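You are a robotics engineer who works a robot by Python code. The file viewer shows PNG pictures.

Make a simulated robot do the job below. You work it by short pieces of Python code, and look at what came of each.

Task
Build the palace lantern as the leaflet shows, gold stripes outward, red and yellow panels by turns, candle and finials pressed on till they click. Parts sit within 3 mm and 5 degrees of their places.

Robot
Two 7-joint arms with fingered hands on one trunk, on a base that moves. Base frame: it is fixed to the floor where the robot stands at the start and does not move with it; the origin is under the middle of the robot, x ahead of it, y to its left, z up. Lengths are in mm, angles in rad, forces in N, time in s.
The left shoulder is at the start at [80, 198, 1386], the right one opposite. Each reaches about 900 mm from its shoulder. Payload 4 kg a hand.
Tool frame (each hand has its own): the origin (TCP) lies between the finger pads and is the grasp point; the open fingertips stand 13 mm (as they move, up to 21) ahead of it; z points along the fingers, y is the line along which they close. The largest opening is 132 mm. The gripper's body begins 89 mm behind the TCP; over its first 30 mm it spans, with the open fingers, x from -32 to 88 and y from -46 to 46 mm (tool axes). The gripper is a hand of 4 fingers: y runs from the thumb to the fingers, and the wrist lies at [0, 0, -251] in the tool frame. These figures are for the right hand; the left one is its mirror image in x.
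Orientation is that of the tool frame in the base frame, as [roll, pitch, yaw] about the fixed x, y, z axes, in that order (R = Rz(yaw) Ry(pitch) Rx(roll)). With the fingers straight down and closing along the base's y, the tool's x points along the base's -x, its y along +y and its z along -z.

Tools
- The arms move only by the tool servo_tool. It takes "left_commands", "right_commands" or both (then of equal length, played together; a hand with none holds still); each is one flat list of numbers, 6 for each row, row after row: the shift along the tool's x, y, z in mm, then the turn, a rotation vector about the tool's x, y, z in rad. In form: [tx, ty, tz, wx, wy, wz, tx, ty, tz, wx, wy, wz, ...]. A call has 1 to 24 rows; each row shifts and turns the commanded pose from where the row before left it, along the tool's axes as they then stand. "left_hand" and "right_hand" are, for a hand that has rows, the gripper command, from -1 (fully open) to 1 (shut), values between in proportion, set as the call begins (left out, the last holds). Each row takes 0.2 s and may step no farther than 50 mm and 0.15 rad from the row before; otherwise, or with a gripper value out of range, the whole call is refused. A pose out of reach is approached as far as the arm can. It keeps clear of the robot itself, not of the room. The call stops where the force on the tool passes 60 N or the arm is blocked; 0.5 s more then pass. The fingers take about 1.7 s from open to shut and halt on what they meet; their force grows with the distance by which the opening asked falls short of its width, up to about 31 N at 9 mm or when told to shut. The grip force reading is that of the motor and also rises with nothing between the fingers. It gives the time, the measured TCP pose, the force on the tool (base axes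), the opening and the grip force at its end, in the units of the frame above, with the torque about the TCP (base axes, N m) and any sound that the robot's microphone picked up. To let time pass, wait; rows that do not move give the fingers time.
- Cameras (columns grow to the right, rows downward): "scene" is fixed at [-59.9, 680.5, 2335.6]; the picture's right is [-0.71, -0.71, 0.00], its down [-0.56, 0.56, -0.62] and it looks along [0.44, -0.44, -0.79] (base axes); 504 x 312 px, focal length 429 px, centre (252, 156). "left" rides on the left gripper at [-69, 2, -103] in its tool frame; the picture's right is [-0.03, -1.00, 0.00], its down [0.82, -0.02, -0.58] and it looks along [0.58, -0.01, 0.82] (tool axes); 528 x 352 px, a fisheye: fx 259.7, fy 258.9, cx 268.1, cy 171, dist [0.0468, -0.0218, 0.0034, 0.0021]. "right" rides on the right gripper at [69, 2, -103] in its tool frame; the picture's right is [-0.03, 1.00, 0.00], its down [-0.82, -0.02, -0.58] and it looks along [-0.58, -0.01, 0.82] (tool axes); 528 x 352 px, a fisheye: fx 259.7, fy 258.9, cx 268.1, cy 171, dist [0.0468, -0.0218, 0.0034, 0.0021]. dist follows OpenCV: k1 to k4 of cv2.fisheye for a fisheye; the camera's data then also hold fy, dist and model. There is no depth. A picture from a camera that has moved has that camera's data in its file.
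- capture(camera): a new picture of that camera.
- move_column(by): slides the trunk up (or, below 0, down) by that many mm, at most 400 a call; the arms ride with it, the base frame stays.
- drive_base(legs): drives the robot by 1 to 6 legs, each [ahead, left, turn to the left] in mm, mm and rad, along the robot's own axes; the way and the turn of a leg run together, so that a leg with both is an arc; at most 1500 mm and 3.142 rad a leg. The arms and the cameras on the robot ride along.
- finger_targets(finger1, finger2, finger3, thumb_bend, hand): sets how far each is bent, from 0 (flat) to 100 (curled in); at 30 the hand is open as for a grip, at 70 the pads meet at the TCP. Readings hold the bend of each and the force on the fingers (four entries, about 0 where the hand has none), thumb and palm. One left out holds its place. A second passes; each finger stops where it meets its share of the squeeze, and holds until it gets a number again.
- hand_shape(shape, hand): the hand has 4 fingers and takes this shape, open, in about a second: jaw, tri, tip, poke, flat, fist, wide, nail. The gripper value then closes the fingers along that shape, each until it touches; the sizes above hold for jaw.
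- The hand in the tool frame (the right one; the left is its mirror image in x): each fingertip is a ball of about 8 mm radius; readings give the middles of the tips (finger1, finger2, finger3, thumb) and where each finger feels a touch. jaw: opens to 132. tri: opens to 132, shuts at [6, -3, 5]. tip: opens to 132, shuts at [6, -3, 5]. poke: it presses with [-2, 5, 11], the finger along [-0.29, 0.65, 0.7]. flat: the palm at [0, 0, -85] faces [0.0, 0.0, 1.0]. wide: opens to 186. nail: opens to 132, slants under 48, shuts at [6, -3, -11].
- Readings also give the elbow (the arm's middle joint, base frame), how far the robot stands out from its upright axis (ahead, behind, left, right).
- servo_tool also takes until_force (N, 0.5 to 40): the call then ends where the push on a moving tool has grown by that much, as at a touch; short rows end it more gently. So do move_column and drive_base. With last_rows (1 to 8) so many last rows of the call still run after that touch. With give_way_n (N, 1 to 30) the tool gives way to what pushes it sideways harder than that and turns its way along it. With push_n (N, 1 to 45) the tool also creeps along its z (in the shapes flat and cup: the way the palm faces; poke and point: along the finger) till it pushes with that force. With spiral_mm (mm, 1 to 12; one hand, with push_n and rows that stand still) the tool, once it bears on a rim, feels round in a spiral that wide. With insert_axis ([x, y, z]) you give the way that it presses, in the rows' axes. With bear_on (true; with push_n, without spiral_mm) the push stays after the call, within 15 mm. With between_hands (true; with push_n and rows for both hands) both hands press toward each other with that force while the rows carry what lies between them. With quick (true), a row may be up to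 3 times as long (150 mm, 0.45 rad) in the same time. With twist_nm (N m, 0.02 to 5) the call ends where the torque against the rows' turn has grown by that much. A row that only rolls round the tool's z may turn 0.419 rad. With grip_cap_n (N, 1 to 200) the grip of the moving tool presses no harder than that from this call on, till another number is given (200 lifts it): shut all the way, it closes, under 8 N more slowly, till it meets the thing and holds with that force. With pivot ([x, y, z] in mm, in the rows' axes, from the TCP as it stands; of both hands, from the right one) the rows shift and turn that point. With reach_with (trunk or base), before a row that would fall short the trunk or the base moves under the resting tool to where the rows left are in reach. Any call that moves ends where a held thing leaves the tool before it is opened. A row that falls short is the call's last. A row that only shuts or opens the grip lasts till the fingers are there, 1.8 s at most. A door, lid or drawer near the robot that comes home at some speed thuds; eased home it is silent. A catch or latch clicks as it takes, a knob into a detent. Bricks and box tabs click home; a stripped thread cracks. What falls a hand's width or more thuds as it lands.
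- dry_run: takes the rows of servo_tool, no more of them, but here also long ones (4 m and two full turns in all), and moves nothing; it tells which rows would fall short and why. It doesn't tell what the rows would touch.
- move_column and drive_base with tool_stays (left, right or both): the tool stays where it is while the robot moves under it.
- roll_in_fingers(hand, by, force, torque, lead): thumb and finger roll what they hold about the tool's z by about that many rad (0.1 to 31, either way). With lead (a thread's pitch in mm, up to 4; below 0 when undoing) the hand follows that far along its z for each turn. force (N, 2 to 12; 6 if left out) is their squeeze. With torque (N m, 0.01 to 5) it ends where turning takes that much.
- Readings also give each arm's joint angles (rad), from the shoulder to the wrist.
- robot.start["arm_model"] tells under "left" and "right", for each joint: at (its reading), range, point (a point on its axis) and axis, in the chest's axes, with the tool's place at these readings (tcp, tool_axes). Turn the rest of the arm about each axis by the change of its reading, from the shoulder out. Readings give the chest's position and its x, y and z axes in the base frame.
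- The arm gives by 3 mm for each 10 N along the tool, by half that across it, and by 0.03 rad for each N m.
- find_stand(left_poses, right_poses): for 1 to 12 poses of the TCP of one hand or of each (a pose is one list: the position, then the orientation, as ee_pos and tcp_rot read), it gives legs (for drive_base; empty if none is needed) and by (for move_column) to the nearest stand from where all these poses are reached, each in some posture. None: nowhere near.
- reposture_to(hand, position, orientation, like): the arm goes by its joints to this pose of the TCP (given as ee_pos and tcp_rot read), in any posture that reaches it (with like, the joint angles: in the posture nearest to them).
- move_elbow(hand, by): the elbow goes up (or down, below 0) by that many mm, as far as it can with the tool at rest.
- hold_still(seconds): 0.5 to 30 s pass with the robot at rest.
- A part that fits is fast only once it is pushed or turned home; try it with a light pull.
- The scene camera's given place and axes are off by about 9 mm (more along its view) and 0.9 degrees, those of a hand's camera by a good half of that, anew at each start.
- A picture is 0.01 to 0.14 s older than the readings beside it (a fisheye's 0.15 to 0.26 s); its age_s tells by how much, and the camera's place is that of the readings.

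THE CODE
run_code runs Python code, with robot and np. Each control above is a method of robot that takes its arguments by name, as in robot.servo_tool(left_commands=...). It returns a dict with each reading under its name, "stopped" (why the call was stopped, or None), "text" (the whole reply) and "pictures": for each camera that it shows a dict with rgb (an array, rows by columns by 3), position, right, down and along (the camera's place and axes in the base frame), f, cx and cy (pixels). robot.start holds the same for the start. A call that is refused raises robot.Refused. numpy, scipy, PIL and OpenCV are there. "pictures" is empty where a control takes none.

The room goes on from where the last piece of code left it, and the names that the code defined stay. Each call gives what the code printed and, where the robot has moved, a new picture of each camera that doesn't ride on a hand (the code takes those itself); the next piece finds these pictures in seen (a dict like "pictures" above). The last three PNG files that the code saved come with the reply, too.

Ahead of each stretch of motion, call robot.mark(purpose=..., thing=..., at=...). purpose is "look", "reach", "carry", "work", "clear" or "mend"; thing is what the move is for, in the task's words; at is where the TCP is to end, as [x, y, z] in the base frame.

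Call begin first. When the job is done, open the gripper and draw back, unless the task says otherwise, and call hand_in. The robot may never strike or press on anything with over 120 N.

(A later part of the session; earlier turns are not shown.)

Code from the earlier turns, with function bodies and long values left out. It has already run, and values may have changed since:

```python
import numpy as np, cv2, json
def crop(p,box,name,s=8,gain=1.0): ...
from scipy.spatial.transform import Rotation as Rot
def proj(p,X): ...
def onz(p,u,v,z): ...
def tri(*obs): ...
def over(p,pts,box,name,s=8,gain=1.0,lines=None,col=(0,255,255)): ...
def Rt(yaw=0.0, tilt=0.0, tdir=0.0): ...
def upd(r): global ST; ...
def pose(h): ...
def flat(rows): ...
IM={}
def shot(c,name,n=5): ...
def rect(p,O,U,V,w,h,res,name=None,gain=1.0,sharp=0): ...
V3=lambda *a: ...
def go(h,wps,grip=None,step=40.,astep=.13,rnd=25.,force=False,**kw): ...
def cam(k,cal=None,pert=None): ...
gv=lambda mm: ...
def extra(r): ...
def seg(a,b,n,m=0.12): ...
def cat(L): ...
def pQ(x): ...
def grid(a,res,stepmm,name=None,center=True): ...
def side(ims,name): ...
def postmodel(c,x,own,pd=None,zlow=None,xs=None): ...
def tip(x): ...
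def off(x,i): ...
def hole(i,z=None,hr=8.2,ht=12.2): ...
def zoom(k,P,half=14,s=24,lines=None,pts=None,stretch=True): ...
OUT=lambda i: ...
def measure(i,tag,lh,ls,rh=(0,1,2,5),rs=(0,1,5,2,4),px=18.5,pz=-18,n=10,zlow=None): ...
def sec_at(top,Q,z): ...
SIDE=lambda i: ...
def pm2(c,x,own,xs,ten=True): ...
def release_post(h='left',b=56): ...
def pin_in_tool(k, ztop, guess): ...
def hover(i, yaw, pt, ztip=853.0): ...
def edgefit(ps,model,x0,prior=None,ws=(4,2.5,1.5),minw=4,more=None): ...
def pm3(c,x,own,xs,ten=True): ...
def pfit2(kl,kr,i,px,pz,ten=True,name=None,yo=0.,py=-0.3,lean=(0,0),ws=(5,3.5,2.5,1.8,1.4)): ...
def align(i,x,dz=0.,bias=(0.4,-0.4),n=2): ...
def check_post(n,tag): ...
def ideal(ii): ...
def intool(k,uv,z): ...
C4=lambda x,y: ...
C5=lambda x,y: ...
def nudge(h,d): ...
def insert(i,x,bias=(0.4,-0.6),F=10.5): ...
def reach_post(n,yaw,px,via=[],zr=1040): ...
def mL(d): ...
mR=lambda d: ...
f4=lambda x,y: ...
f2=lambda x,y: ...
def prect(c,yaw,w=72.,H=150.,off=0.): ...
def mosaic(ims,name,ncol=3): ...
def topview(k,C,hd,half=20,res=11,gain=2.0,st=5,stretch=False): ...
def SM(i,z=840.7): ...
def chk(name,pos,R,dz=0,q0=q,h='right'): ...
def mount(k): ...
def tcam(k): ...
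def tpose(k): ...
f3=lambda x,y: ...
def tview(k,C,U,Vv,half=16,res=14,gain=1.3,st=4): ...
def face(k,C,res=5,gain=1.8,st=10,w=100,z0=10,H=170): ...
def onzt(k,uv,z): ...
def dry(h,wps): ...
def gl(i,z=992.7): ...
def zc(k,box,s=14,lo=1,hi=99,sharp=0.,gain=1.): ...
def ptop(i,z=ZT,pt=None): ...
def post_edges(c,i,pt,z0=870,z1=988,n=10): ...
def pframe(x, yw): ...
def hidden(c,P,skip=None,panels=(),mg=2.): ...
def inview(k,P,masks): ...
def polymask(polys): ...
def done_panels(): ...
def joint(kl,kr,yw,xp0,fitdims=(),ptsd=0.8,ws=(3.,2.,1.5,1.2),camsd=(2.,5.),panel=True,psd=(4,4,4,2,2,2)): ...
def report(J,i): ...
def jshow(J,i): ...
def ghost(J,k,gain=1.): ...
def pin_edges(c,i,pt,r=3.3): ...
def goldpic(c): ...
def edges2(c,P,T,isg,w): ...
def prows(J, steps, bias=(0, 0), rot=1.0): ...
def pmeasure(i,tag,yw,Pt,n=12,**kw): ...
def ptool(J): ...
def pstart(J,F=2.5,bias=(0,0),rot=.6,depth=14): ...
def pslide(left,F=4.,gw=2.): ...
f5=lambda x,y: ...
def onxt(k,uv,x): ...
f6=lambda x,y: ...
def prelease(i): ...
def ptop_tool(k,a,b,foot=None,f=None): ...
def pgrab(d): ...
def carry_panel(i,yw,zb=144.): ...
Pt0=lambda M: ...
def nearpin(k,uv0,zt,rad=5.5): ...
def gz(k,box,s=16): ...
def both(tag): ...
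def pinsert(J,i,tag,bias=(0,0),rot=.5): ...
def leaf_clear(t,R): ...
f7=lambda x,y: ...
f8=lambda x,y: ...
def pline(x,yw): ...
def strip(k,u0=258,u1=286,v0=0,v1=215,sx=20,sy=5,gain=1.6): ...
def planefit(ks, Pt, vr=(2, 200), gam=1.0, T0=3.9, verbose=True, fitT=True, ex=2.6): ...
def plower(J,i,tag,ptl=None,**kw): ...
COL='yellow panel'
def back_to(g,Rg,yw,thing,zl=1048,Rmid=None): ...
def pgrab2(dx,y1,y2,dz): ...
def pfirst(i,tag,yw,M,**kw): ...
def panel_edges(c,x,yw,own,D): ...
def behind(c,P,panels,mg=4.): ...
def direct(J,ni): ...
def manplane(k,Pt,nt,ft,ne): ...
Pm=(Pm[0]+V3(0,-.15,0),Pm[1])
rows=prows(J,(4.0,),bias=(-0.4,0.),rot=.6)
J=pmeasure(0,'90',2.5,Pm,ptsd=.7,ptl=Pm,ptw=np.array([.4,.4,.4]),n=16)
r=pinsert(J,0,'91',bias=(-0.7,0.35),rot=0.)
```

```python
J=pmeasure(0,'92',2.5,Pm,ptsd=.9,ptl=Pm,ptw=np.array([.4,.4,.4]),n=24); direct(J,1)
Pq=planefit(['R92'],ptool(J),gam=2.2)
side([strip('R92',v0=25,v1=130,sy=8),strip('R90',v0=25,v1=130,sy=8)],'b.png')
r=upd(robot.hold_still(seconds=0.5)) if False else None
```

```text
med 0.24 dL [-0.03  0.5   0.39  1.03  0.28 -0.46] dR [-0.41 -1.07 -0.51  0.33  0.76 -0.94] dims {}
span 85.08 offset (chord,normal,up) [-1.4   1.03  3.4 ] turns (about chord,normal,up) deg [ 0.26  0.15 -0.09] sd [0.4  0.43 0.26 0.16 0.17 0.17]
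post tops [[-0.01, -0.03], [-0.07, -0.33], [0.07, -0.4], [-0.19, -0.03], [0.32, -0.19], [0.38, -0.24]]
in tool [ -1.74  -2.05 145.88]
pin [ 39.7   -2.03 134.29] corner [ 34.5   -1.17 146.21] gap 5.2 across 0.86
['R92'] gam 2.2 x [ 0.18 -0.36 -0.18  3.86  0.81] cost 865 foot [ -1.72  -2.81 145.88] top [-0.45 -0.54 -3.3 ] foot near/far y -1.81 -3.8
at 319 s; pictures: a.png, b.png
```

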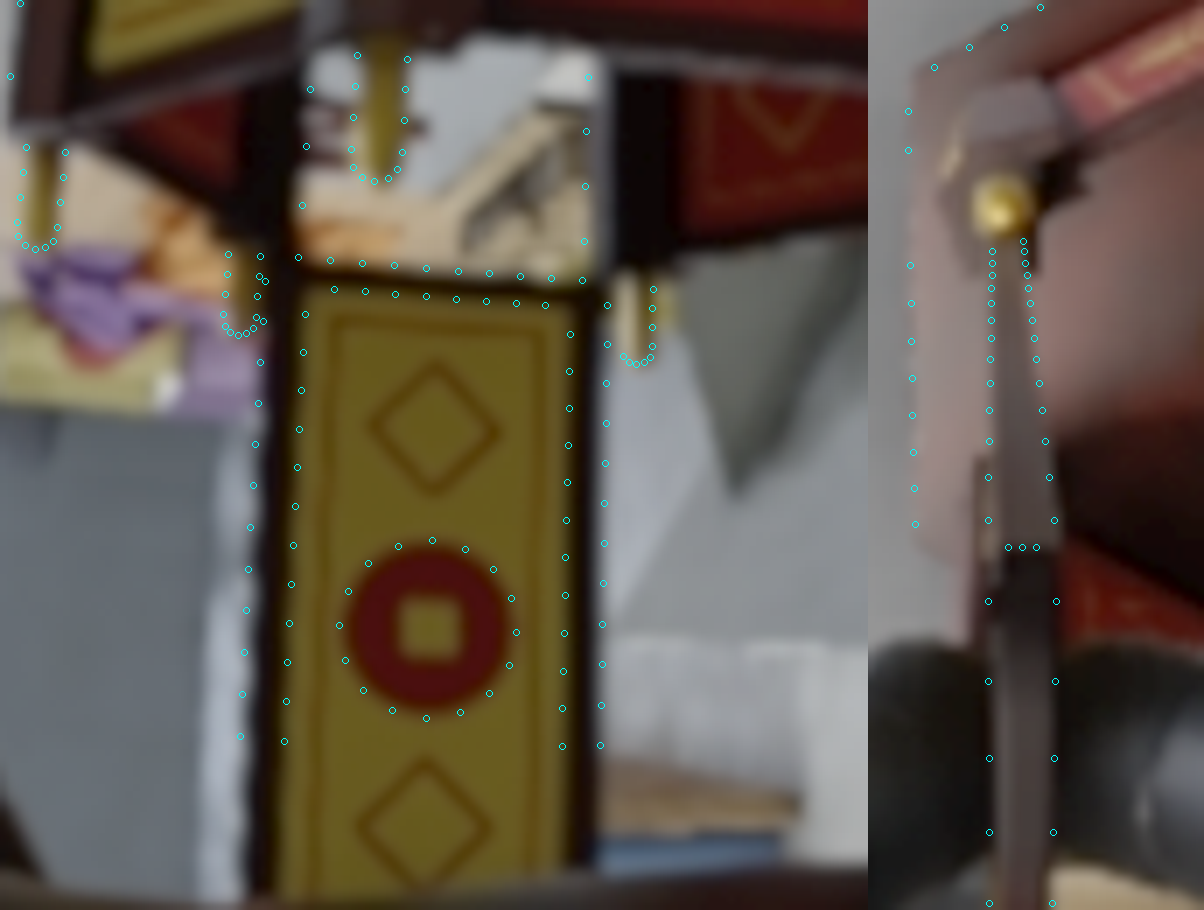

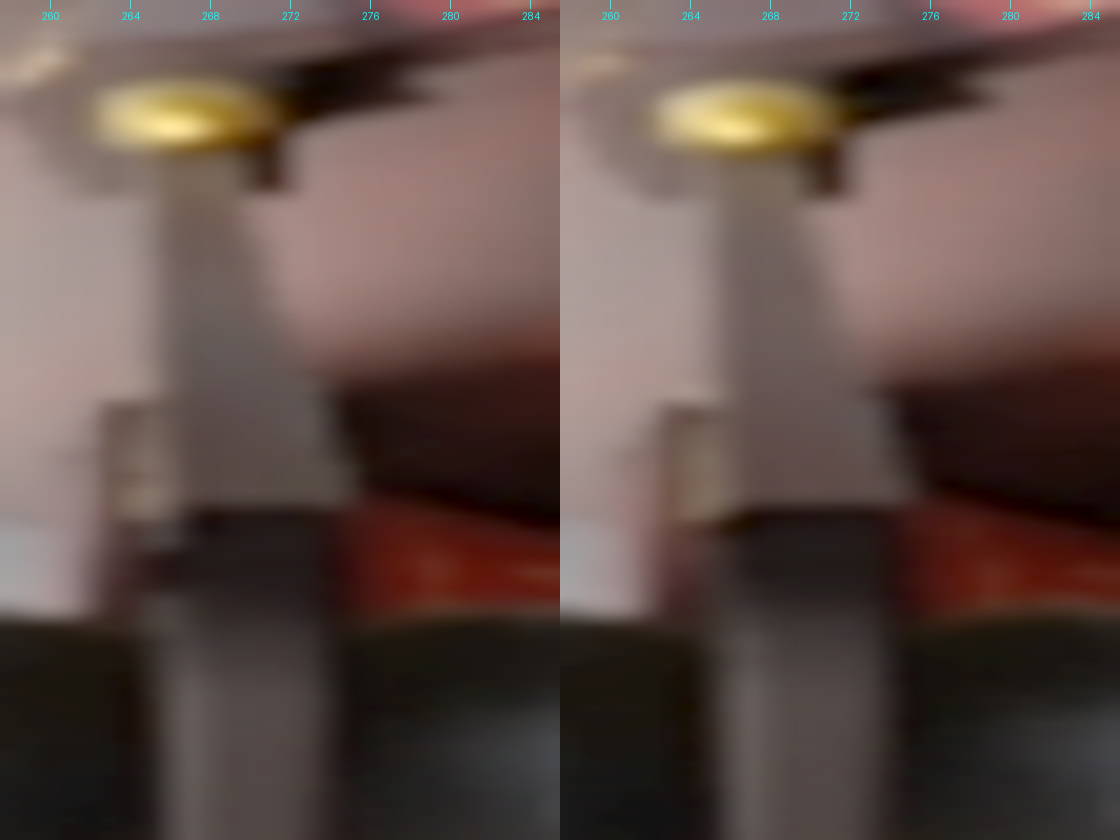

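```python
robot.mark(purpose='mend',thing=COL,at=[float(v) for v in pose('right')[0]+V3(1,-1,1.5)])
t,R=tpose('R92'); V=lambda *d:list(R.T@(J['F']@V3(*d)))+[0,0,0]
r=upd(robot.servo_tool(right_commands=flat([V(0,0,3.5),V(1.5,-0.7,-0.5),V(0,0,-1.5)]))); extra(r)
J=pmeasure(0,'93',2.5,Pm,ptsd=.7,ptl=Pm,ptw=np.array([.4,.4,.4]),n=16); direct(J,1)
```

```text
med 0.23 dL [ 0.14  0.45 -0.11 -0.31 -0.43 -1.22] dR [-0.04  0.98  0.88  0.44 -0.99 -0.03] dims {}
span 84.35 offset (chord,normal,up) [ 0.   -1.03  4.65] turns (about chord,normal,up) deg [ 0.36 -0.15 -0.05] sd [0.37 0.38 0.26 0.16 0.17 0.16]
post tops [[-0.47, -0.19], [0.19, -0.41], [-0.1, -0.35], [-0.02, -0.06], [0.13, -0.37], [0.22, -0.11]]
in tool [ -2.03  -2.05 145.73]
pin [ 40.3    0.06 135.37] corner [ 34.21  -1.18 146.13] gap 6.09 across -1.23
at 320 s; pictures: scene, a.png
```

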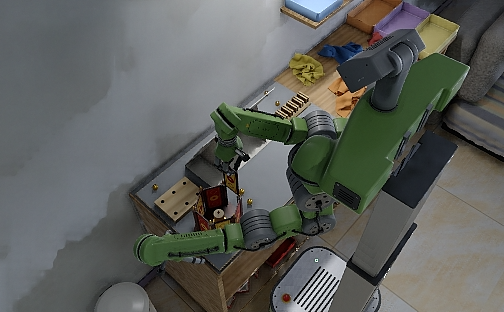

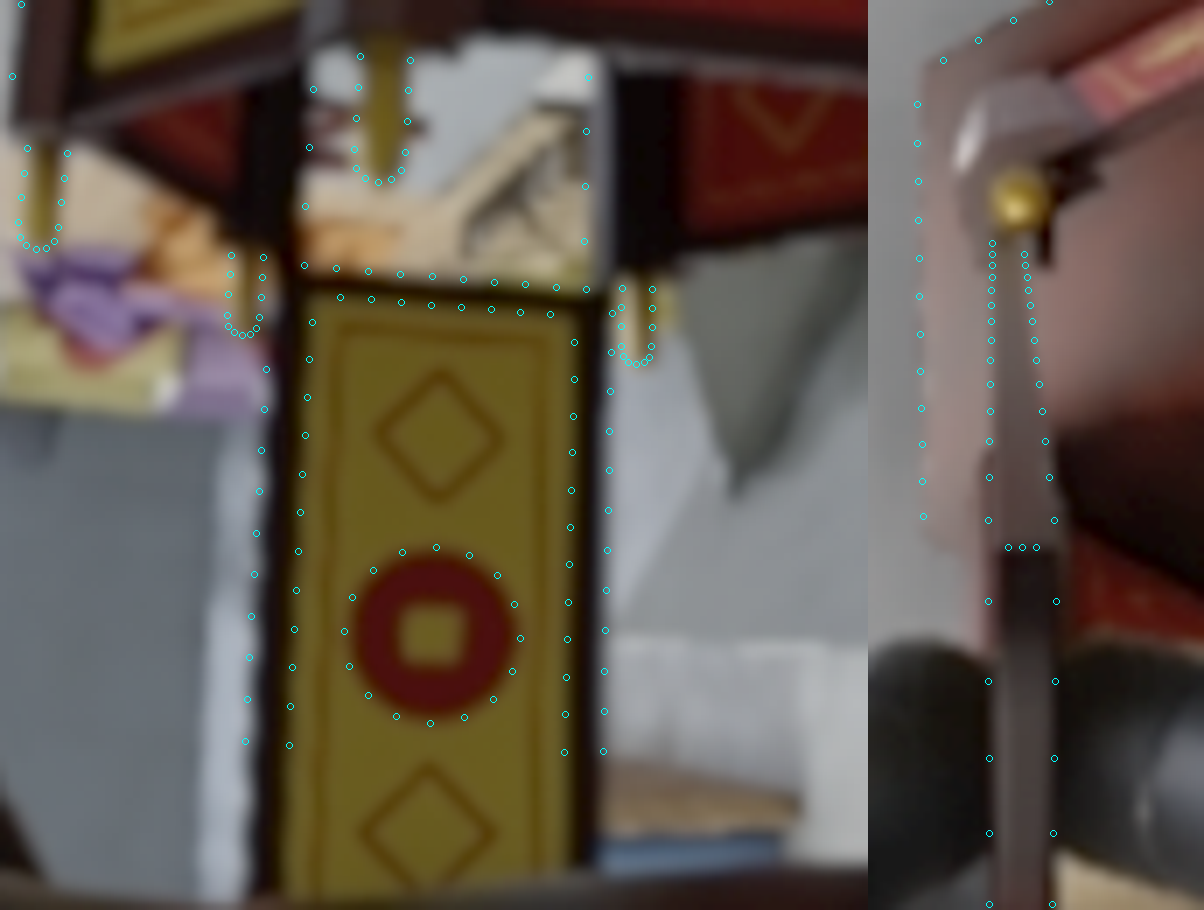

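```python
t,R=tpose('R93'); nudge('right',R.T@(J['F']@V3(-0.1,1.1,-0.7)))
J=pmeasure(0,'94',2.5,Pm,ptsd=.7,ptl=Pm,ptw=np.array([.4,.4,.4]),n=16); direct(J,1)
```

```text
med 0.23 dL [ 0.    0.28 -0.2  -1.35  0.52  0.01] dR [-0.27 -1.32 -1.99 -1.37 -1.93 -2.32] dims {}
span 84.61 offset (chord,normal,up) [-0.06 -0.47  4.11] turns (about chord,normal,up) deg [ 0.29 -0.26  0.07] sd [0.36 0.38 0.26 0.16 0.16 0.16]
post tops [[-0.22, -0.11], [0.17, -0.12], [-0.21, -0.34], [-0.01, 0.11], [0.27, -0.31], [0.24, -0.22]]
in tool [ -2.07  -2.05 145.69]
pin [ 40.32  -0.38 134.8 ] corner [ 34.17  -1.17 146.1 ] gap 6.15 across -0.79
at 320 s; pictures: scene, a.png
```

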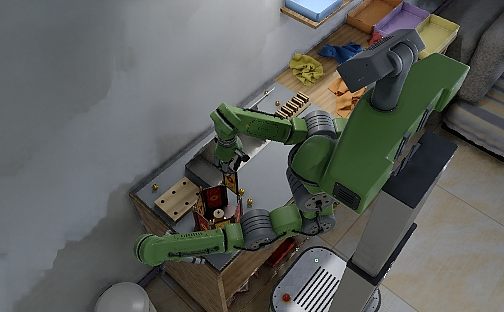

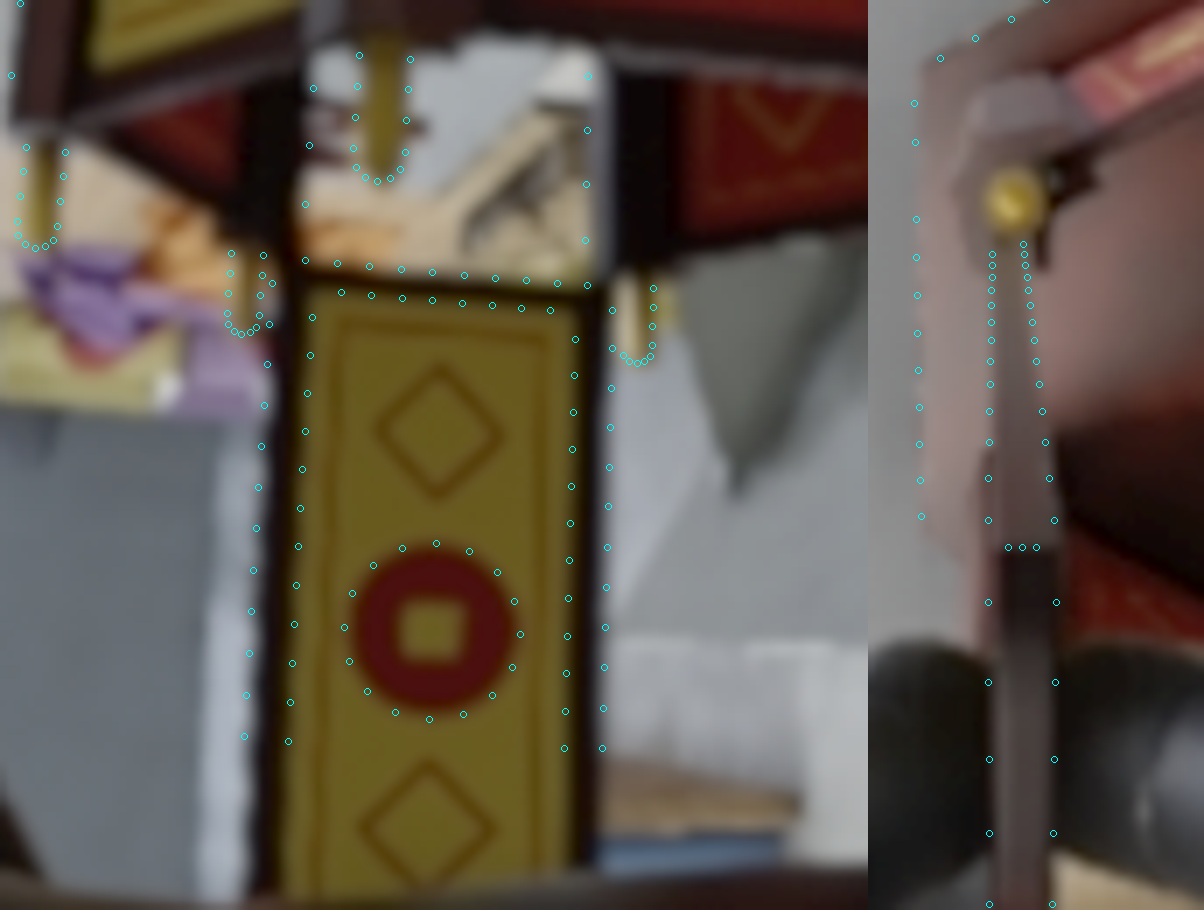

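```python
r=pinsert(J,0,'95',bias=(-0.15,0.15),rot=0.)
```

```text
right pos [ 605.1  136.4 1120.7] rot [3.138, 0.0, -3.071] F [0.0, 0.1, 0.5] T [-0.01, -0.02, 0.02] open 1.3 grip 30.9 q [-0.822, 0.185, 1.422, 0.379, 2.07, 2.613, 1.332] chest z 1405.1 t 323.0
foot now at -14.5 None
STOPPED: stopped in row 14 (right hand): the force on the tool changed by as much as was asked; the commanded pose now lies on the row's line, as far along as the tool got
{'stopped in row 14 (right hand)': "the force on the tool changed by as much as was asked; the commanded pose now lies on the row's line, as far along as the tool got"} []
right pos [605.2 136.8 987.5] rot [3.136, 0.004, -3.074] F [0.2, -1.0, 0.6] T [-0.05, 0.04, 0.01] open 1.3 grip 31.1 q [-0.824, 0.122, 1.019, 0.672, 2.325, 2.265, 1.588] chest z 1405.0 t 329.5
to go 4.3 stopped in row 14 (right hand): the force on the tool changed by as much as was asked; the commanded pose now lies on the row's line, as far along as the tool got [   0.1    0.4 -133.2]
at 330 s; pictures: scene, a.png
```

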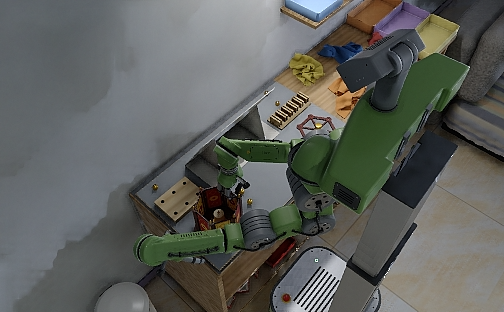

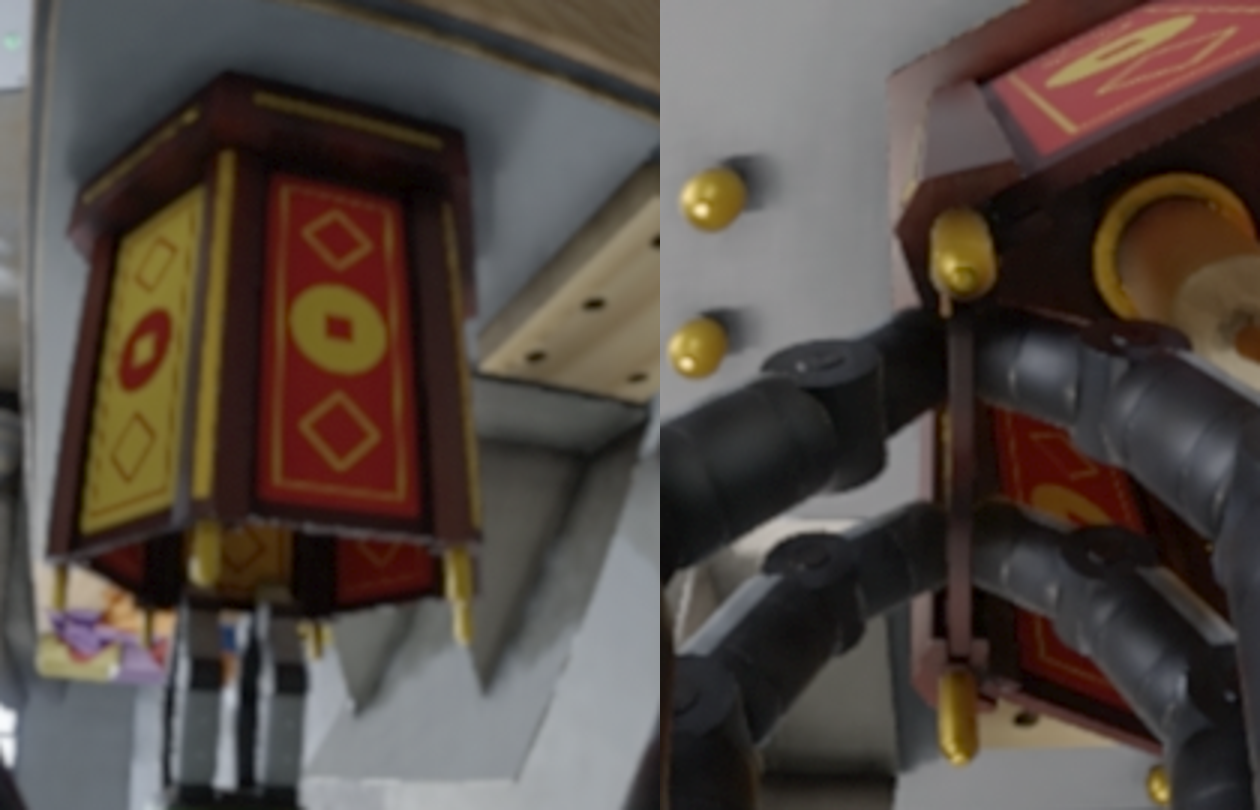

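```python
C=V3(650,-445,835)
ims=[]
for k in IM:
    if IM[k]['cam']=='scene': continue
    c=cam(k); uv=proj(c,C[None])[0]; d=np.linalg.norm(c['position']-C)
    if 5<uv[0]<523 and 5<uv[1]<315 and d<700 and (C-c['position'])@c['along']>0: print(k,np.round(uv),round(d),np.round(c['position']))
```

```text
L1 [447. 160.] 566 [ 726.  -89. 1269.]
L2 [425. 268.] 625 [ 935.  -94. 1267.]
R2 [126. 132.] 411 [ 485. -244. 1154.]
L3 [429. 267.] 632 [ 933.  -81. 1267.]
R3 [129. 125.] 407 [ 488. -252. 1154.]
R4 [349.   7.] 341 [ 671. -486. 1173.]
R0 [153. 236.] 556 [ 265. -201. 1154.]
R8 [336. 307.] 384 [ 979. -410. 1031.]
R11 [324. 238.] 470 [ 973. -415. 1175.]
L38 [ 60. 248.] 693 [ 489.  168. 1115.]
L39 [ 57. 257.] 680 [ 486.  167. 1081.]
at 330 s; pictures: none, as the robot has not moved
```

```python
def around(k,P,half,s,gain=1.3):
    uv=proj(cam(k),P[None])[0]; u,v=int(uv[0]),int(uv[1]); box=(u-half,max(0,v-half),u+half,max(0,v-half)+2*half); print(k,box,s)
    return over(cam(k),None,box,None,s,gain)
mosaic([around('R11',C,45,7),around('R4',C,90,3),around('L1',C,45,7),around('R3',C,45,7)],'a.png',2)
mosaic([around('L51',C,32,10),around('L50',C,32,10),around('L40',C,32,10),around('R8',C,32,10)],'b.png',2)
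print([k for k in IM if k.startswith('L') ][:8])
crop(IM['L2'],(100,60,430,330),'c.png',4,1.)
```

```text
R11 (279, 193, 369, 283) 7
R4 (258, 0, 438, 180) 3
L1 (401, 115, 491, 205) 7
R3 (83, 79, 173, 169) 7
L51 (243, 202, 307, 266) 10
L50 (205, 307, 269, 371) 10
L40 (144, 297, 208, 361) 10
R8 (303, 275, 367, 339) 10
['L1', 'L2', 'L3', 'L4', 'L0', 'L5', 'L6', 'L7']
at 330 s; pictures: a.png, b.png, c.png
```

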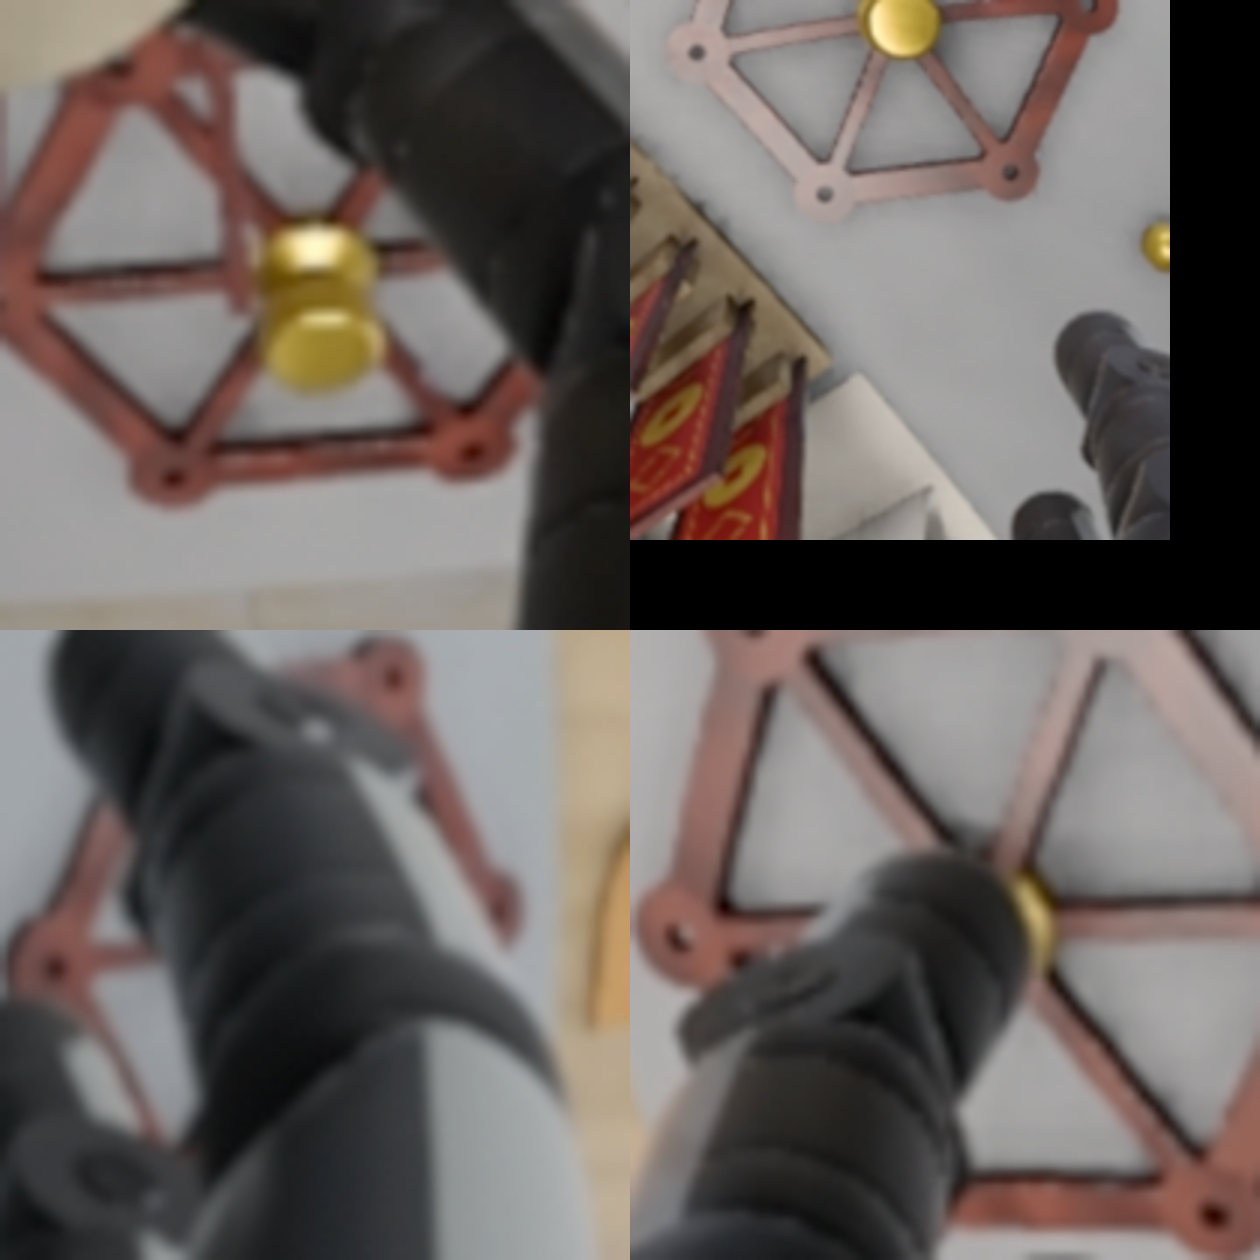

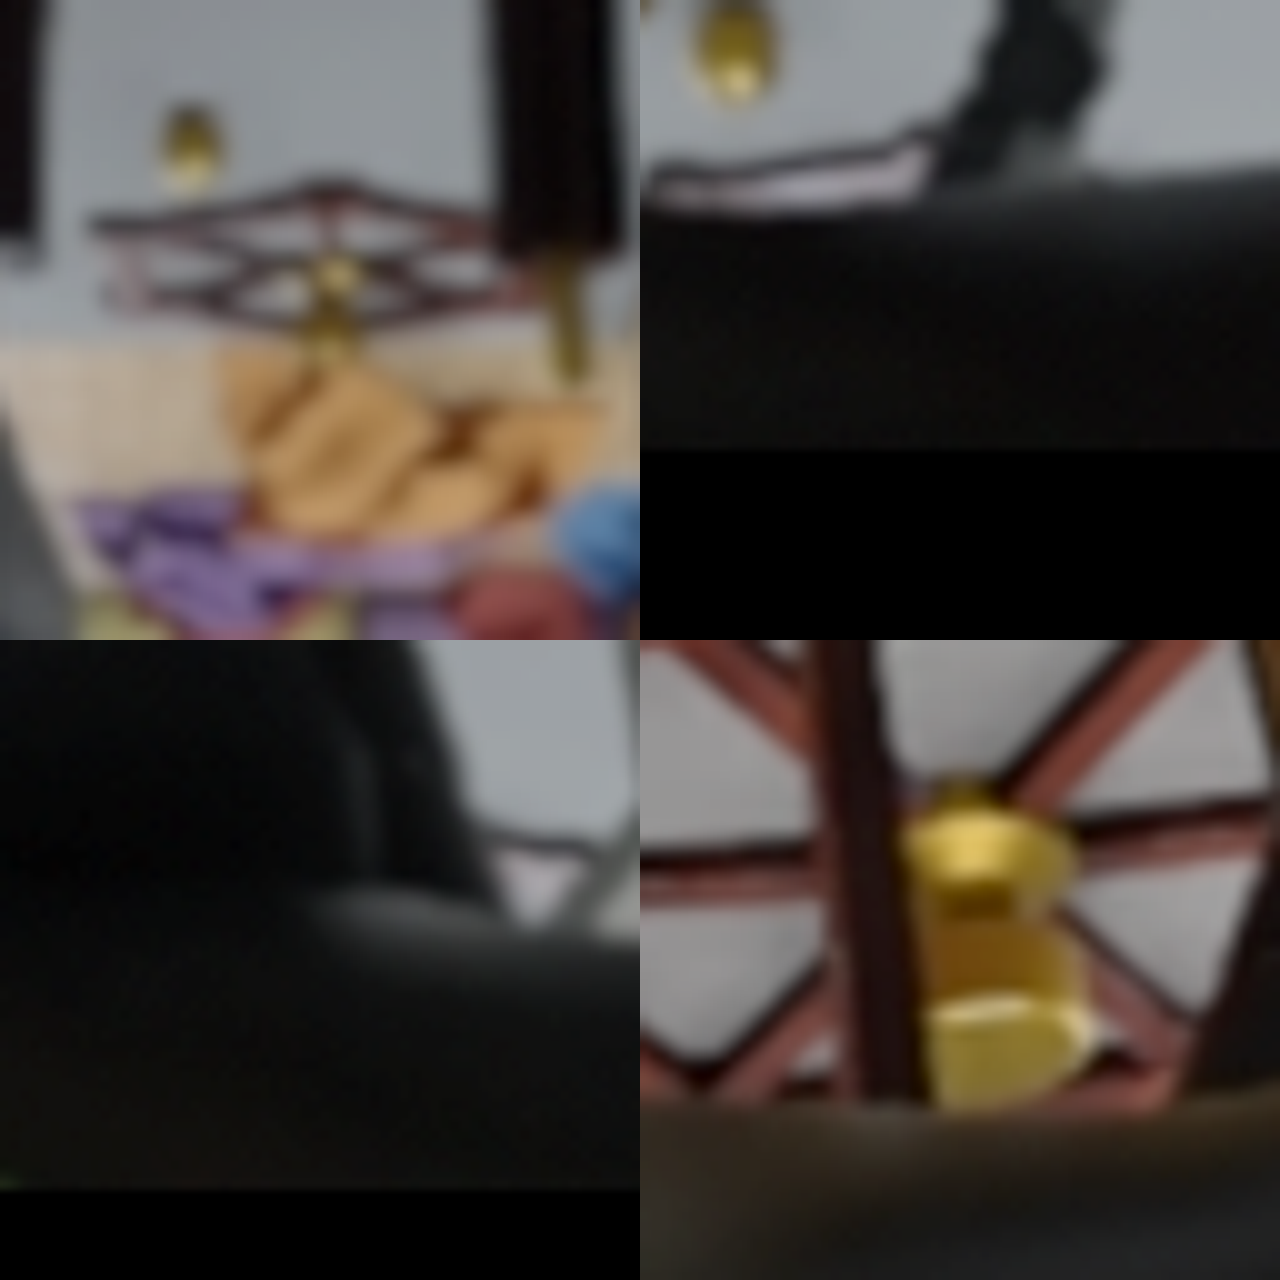

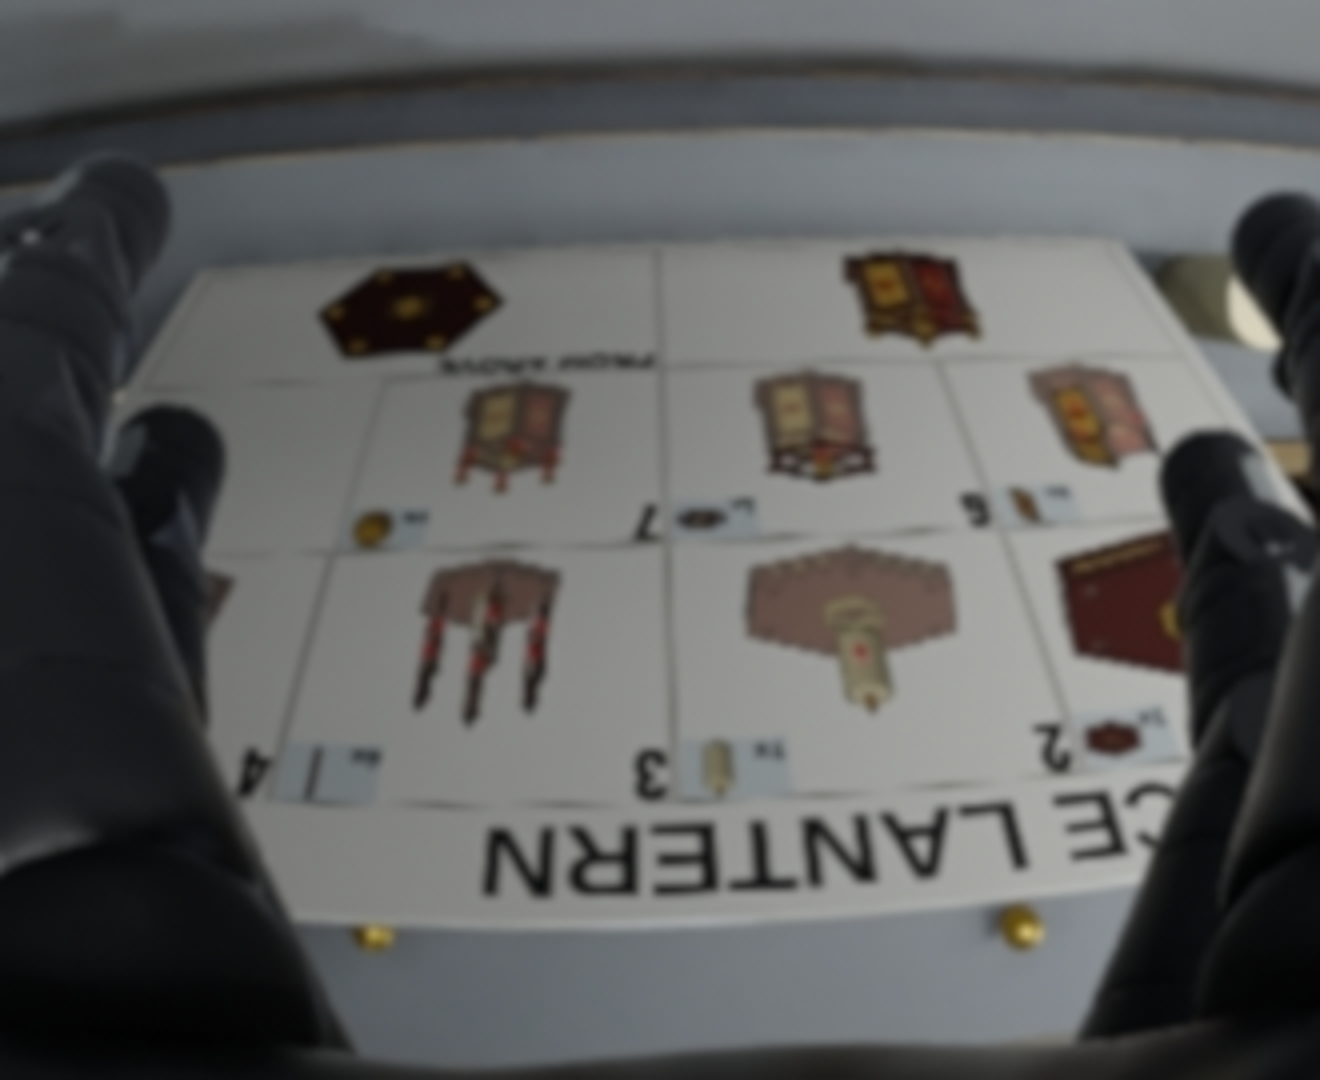

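```python
a=lambda x,y:(279+x/7-.5,193+y/7-.5); b=lambda x,y:(258+(x-630)/3-.5,y/3-.5)
print(tri((cam('R11'),*a(324,352)),(cam('R4'),*b(901,21))))
print([onz(cam('R4'),*b(*p),820) for p in((696,52),(824,193),(1010,173))])
print([onz(cam('R11'),*a(*p),820) for p in((174,477),(472,452))])
def sideview(k,C,w=60,h=70,res=10,z0=805):
    c=cam(k); v=C-c['position']; e=np.cross(v,[0,0,1.]); e/=np.linalg.norm(e)
    return grid(rect(c,V3(C[0],C[1],z0+h)-e*w/2,e,V3(0,0,-1),w,h,res,gain=1.3),res,10)
mosaic([sideview('R11',V3(650,-445,0)),sideview('R8',V3(650,-445,0)),sideview('L51',V3(650,-445,0))],'a.png')
# leaflet: the crown alone and the finished lantern
print([ (k,np.round(cam(k)['position'])) for k in('L1','L2','L3','L4','L5')])
```

```text
(array([ 651.42, -446.1 ,  848.19]), [1.3, 1.3])
[array([ 727.36, -485.75,  820.  ]), array([ 723.46, -400.93,  820.  ]), array([ 648.05, -360.91,  820.  ])]
[array([ 575.9 , -405.19,  820.  ]), array([ 579.09, -490.3 ,  820.  ])]
[('L1', array([ 726.,  -89., 1269.])), ('L2', array([ 935.,  -94., 1267.])), ('L3', array([ 933.,  -81., 1267.])), ('L4', array([ 917.,   78., 1248.])), ('L5', array([ 811.,  242., 1218.]))]
at 330 s; pictures: a.png
```

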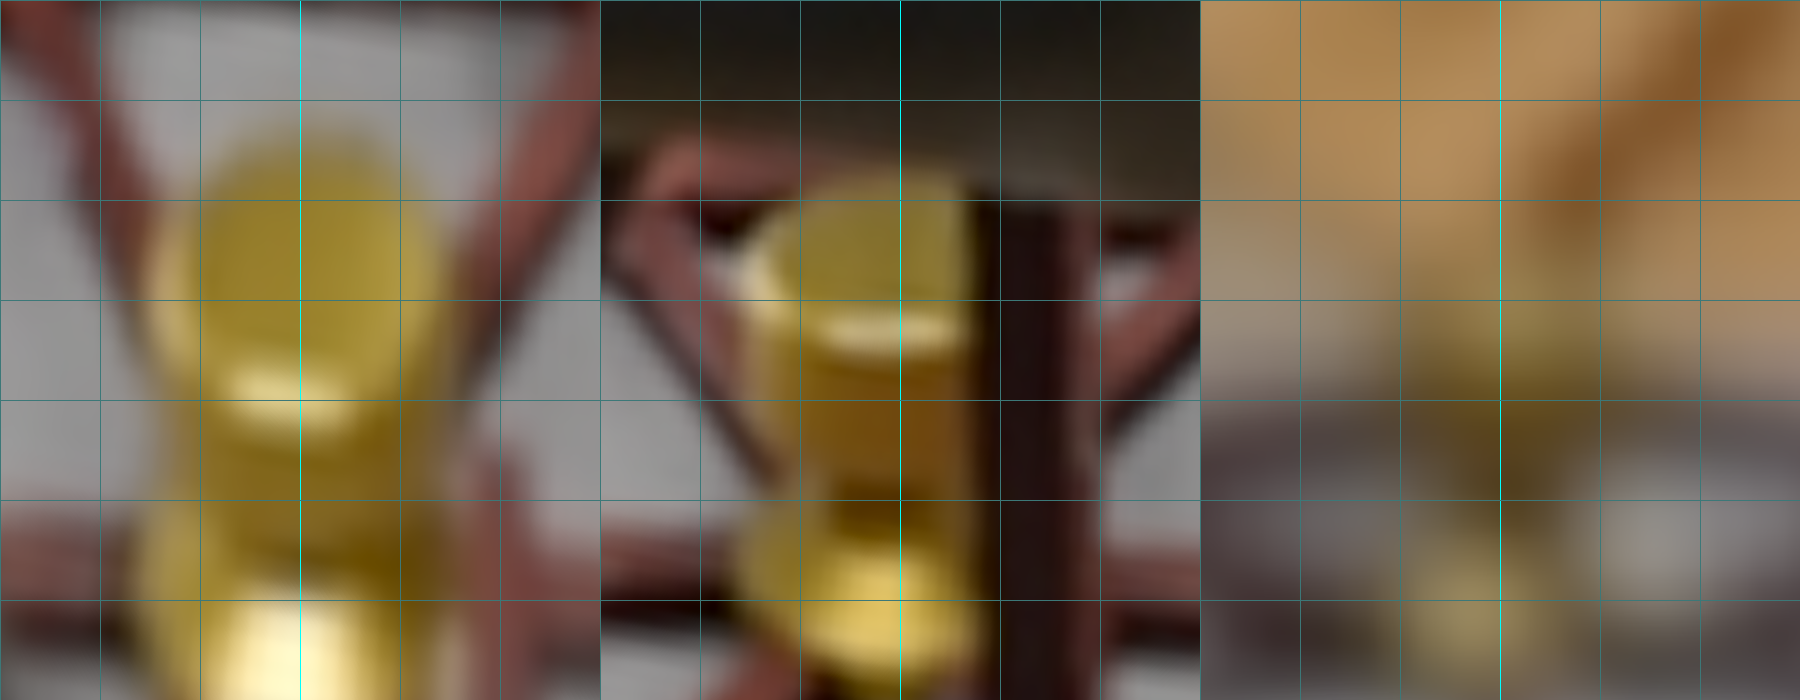

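```python
prelease(0)
t,R=pose('right'); CG=V3(651.5,-446,846.5); Rc=Rt(31.7)
w=[(V3(t[0],t[1],1052),R),(V3(635,40,1050),Rt(8)),(V3(655,-300,960),Rt(26)),(CG+V3(0,0,45),Rc)]
print(dry('right',w+[(CG,Rc),(CG+V3(0,0,70),Rc),(V3(655,-250,960),Rt(35)),(V3(645,-60,1050),Rt(48)),(V3(630,20,1075),Rt(55)),(V3(603,209,1070),Rt(62.5)),(V3(603,209,1025),Rt(62.5))]))
robot.mark(purpose='reach',thing='crown',at=[float(v) for v in CG])
go('right',w,grip=gv(50),step=46,rnd=25)
shot('right','R96',8); shot('left','L96',8)
crop(IM['R96'],(0,0,528,352),'a.png',2,1.4); crop(IM['L96'],(170,30,390,300),'b.png',4,1.5)
```

```text
{'left_mean force': [0.0, 0.07, -0.08], 'right_mean force': [0.02, 0.0, 0.21]} []
right pos [604.7 136.4 987.2] rot [3.136, 0.004, -3.074] F [-0.3, 0.1, 0.1] T [-0.01, -0.02, -0.01] open 12.8 grip 0.1 q [-0.824, 0.119, 1.019, 0.674, 2.325, 2.265, 1.59] chest z 1405.1 t 331.0
 tips [[17.8, 14.1, 4.8], [-18.3, 12.8, 5.2], [-18.1, -14.0, 5.9], [18.3, -13.5, 4.8]] [0.0, 0.1, 0.0, 0.1, 0.0, 0.1] {}
every row is in reach
right pos [ 653.4 -442.6  887.1] rot [3.141, 0.007, -2.591] F [0.7, 0.2, -0.2] T [0.0, 0.0, -0.03] open 50.6 grip 0.0 q [0.576, -0.347, 1.211, 0.768, 2.489, 1.995, -0.134] chest z 1395.4 t 335.3
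 err [ 1.9  3.4 -4.4] [ 0.24 -0.32 -0.15]
at 335 s; pictures: scene, a.png, b.png
```

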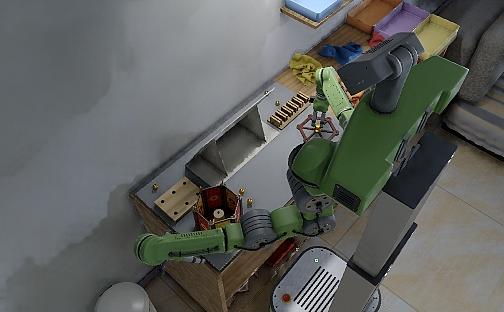

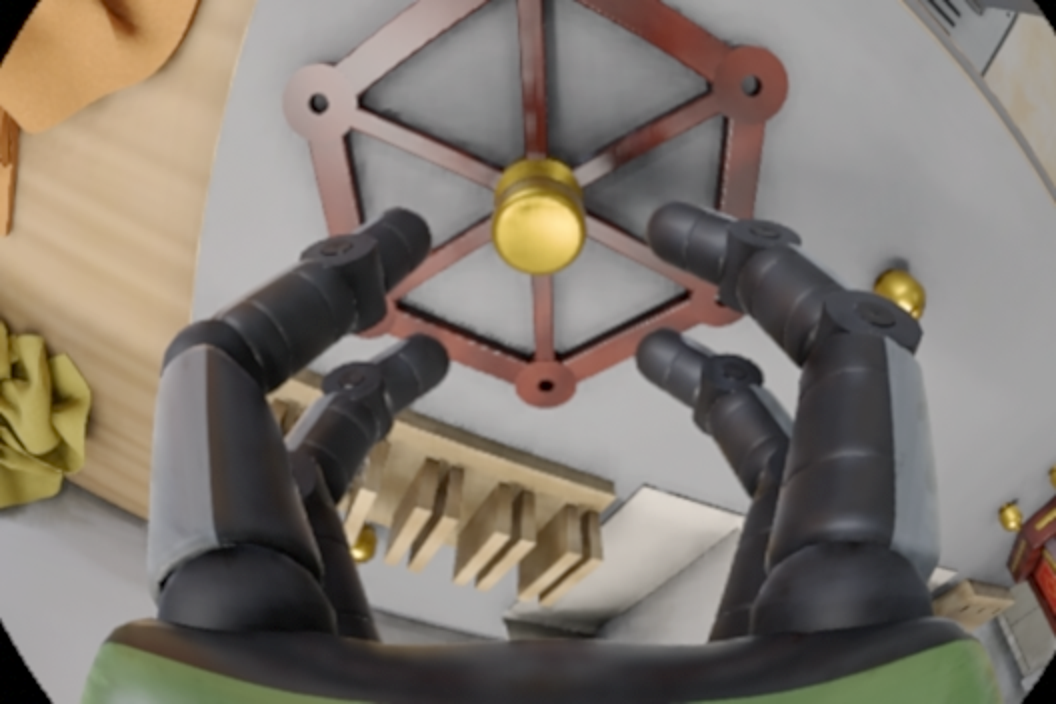

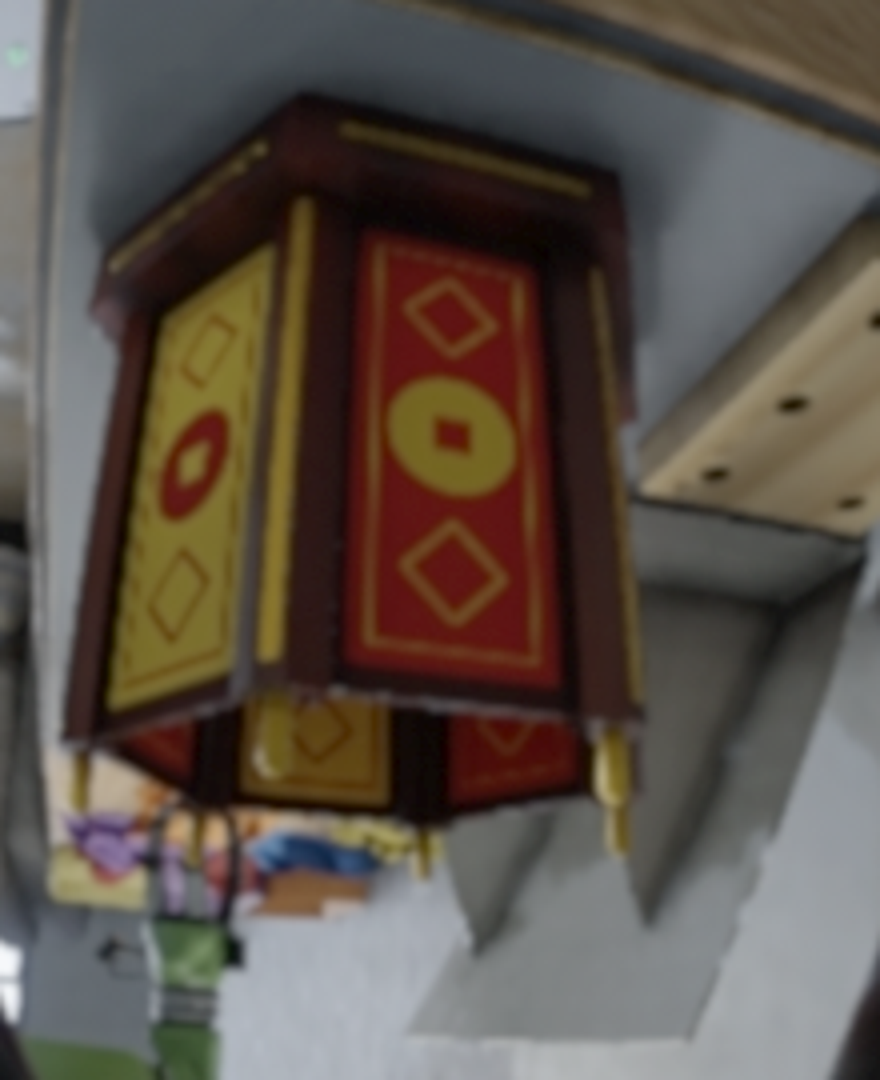

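```python
CR=dict(rh=4.,rb=13.,kr=14.,kh=30.,bo=80.)
def cframe(x): return np.array(x[:3]),Rot.from_rotvec(np.radians(x[3:6])).as_matrix()   # tool frame: z down, middle of the crown's top face
def carc(O,Q,c,r,a,z=0.):
    a=np.radians(a); return O+np.c_[c[0]+r*np.cos(a),c[1]+r*np.sin(a),np.full(len(a),z)]@Q.T,np.c_[-np.sin(a),np.cos(a),0*a]@Q.T
def crown_edges(x,D,knob=True):
    O,Q=cframe(x); L=[]
    for k in range(6):
        hd=60*k; c=85*np.array([np.cos(np.radians(hd)),np.sin(np.radians(hd))])
        L.append(carc(O,Q,c,D['rh'],np.arange(0,360,45.)))
        L.append(carc(O,Q,c,D['rb'],hd+np.arange(-75,76,15.)))
        n=V3(np.cos(np.radians(hd+30)),np.sin(np.radians(hd+30)),0); e=V3(-n[1],n[0],0); L.append(seg(O+Q@(n*D['bo']-e*27),O+Q@(n*D['bo']+e*27),6,0))
    if knob: L.append(carc(O,Q,(0,0),D['kr'],np.arange(90,271,15.),-D['kh']))
    return cat(L)
def darkmask(k):
    a=IM[k]['rgb'].astype(float); dark=((a.max(2)-a.min(2))<16)&(a.mean(2)<110)
    dark=cv2.morphologyEx(dark.astype(np.uint8),cv2.MORPH_OPEN,np.ones((13,13),np.uint8)); return cv2.dilate(dark,np.ones((9,9),np.uint8))
def crownfit(k,x0,dims=(),mask=None,ws=(4,2.5,1.5,1.2),prior=(4,4,4,2,2,3),knob=True):
    c=tcam(k); m=darkmask(k) if mask is None else mask; P=crown_edges(x0,CR,knob)[0]; uv=proj(c,P); u=np.clip(uv.round().astype(int),0,[527,351])
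    vis=(uv[:,1]>4)&(uv[:,1]<310)&(m[u[:,1],u[:,0]]==0)
    model=lambda x,j:tuple(a[vis] for a in crown_edges(x,dict(CR,**dict(zip(dims,x[6:]))),knob))
    x,sd,med=edgefit([c],model,np.r_[x0,[CR[d] for d in dims]],np.r_[prior,[2.]*len(dims)],ws=ws)
    print(k,'crown in tool',x[:6],'dims',dict(zip(dims,x[6:].round(2))),'sd',sd[:6],'med',round(med,2)); over(c,model(x,0)[0],(120,0,420,260),'a.png',4,1.3); return x
print([onzt('R96',(x/2-.5,y/2-.5),68) for x,y in((318,102),(752,86),(546,386))],onzt('R96',(540/2-.5,230/2-.5),39))
xc=crownfit('R96',np.array([3.,0,68,0,0,0]),dims=('rh','rb','kr','kh','bo'))
```

```text
[array([ 45.93, -74.53,  68.  ]), array([47.88, 71.64, 68.  ]), array([-79.49,   0.65,  68.  ])] [ 6.05 -0.33 39.  ]
R96 crown in tool [ 3.9  -0.79 69.74 -0.01  0.45 -1.  ] dims {'rh': np.float64(3.69), 'rb': np.float64(13.94), 'kr': np.float64(12.54), 'kh': np.float64(29.73), 'bo': np.float64(80.27)} sd [0.1  0.07 0.23 0.12 0.11 0.06] med 0.1
at 335 s; pictures: a.png
```

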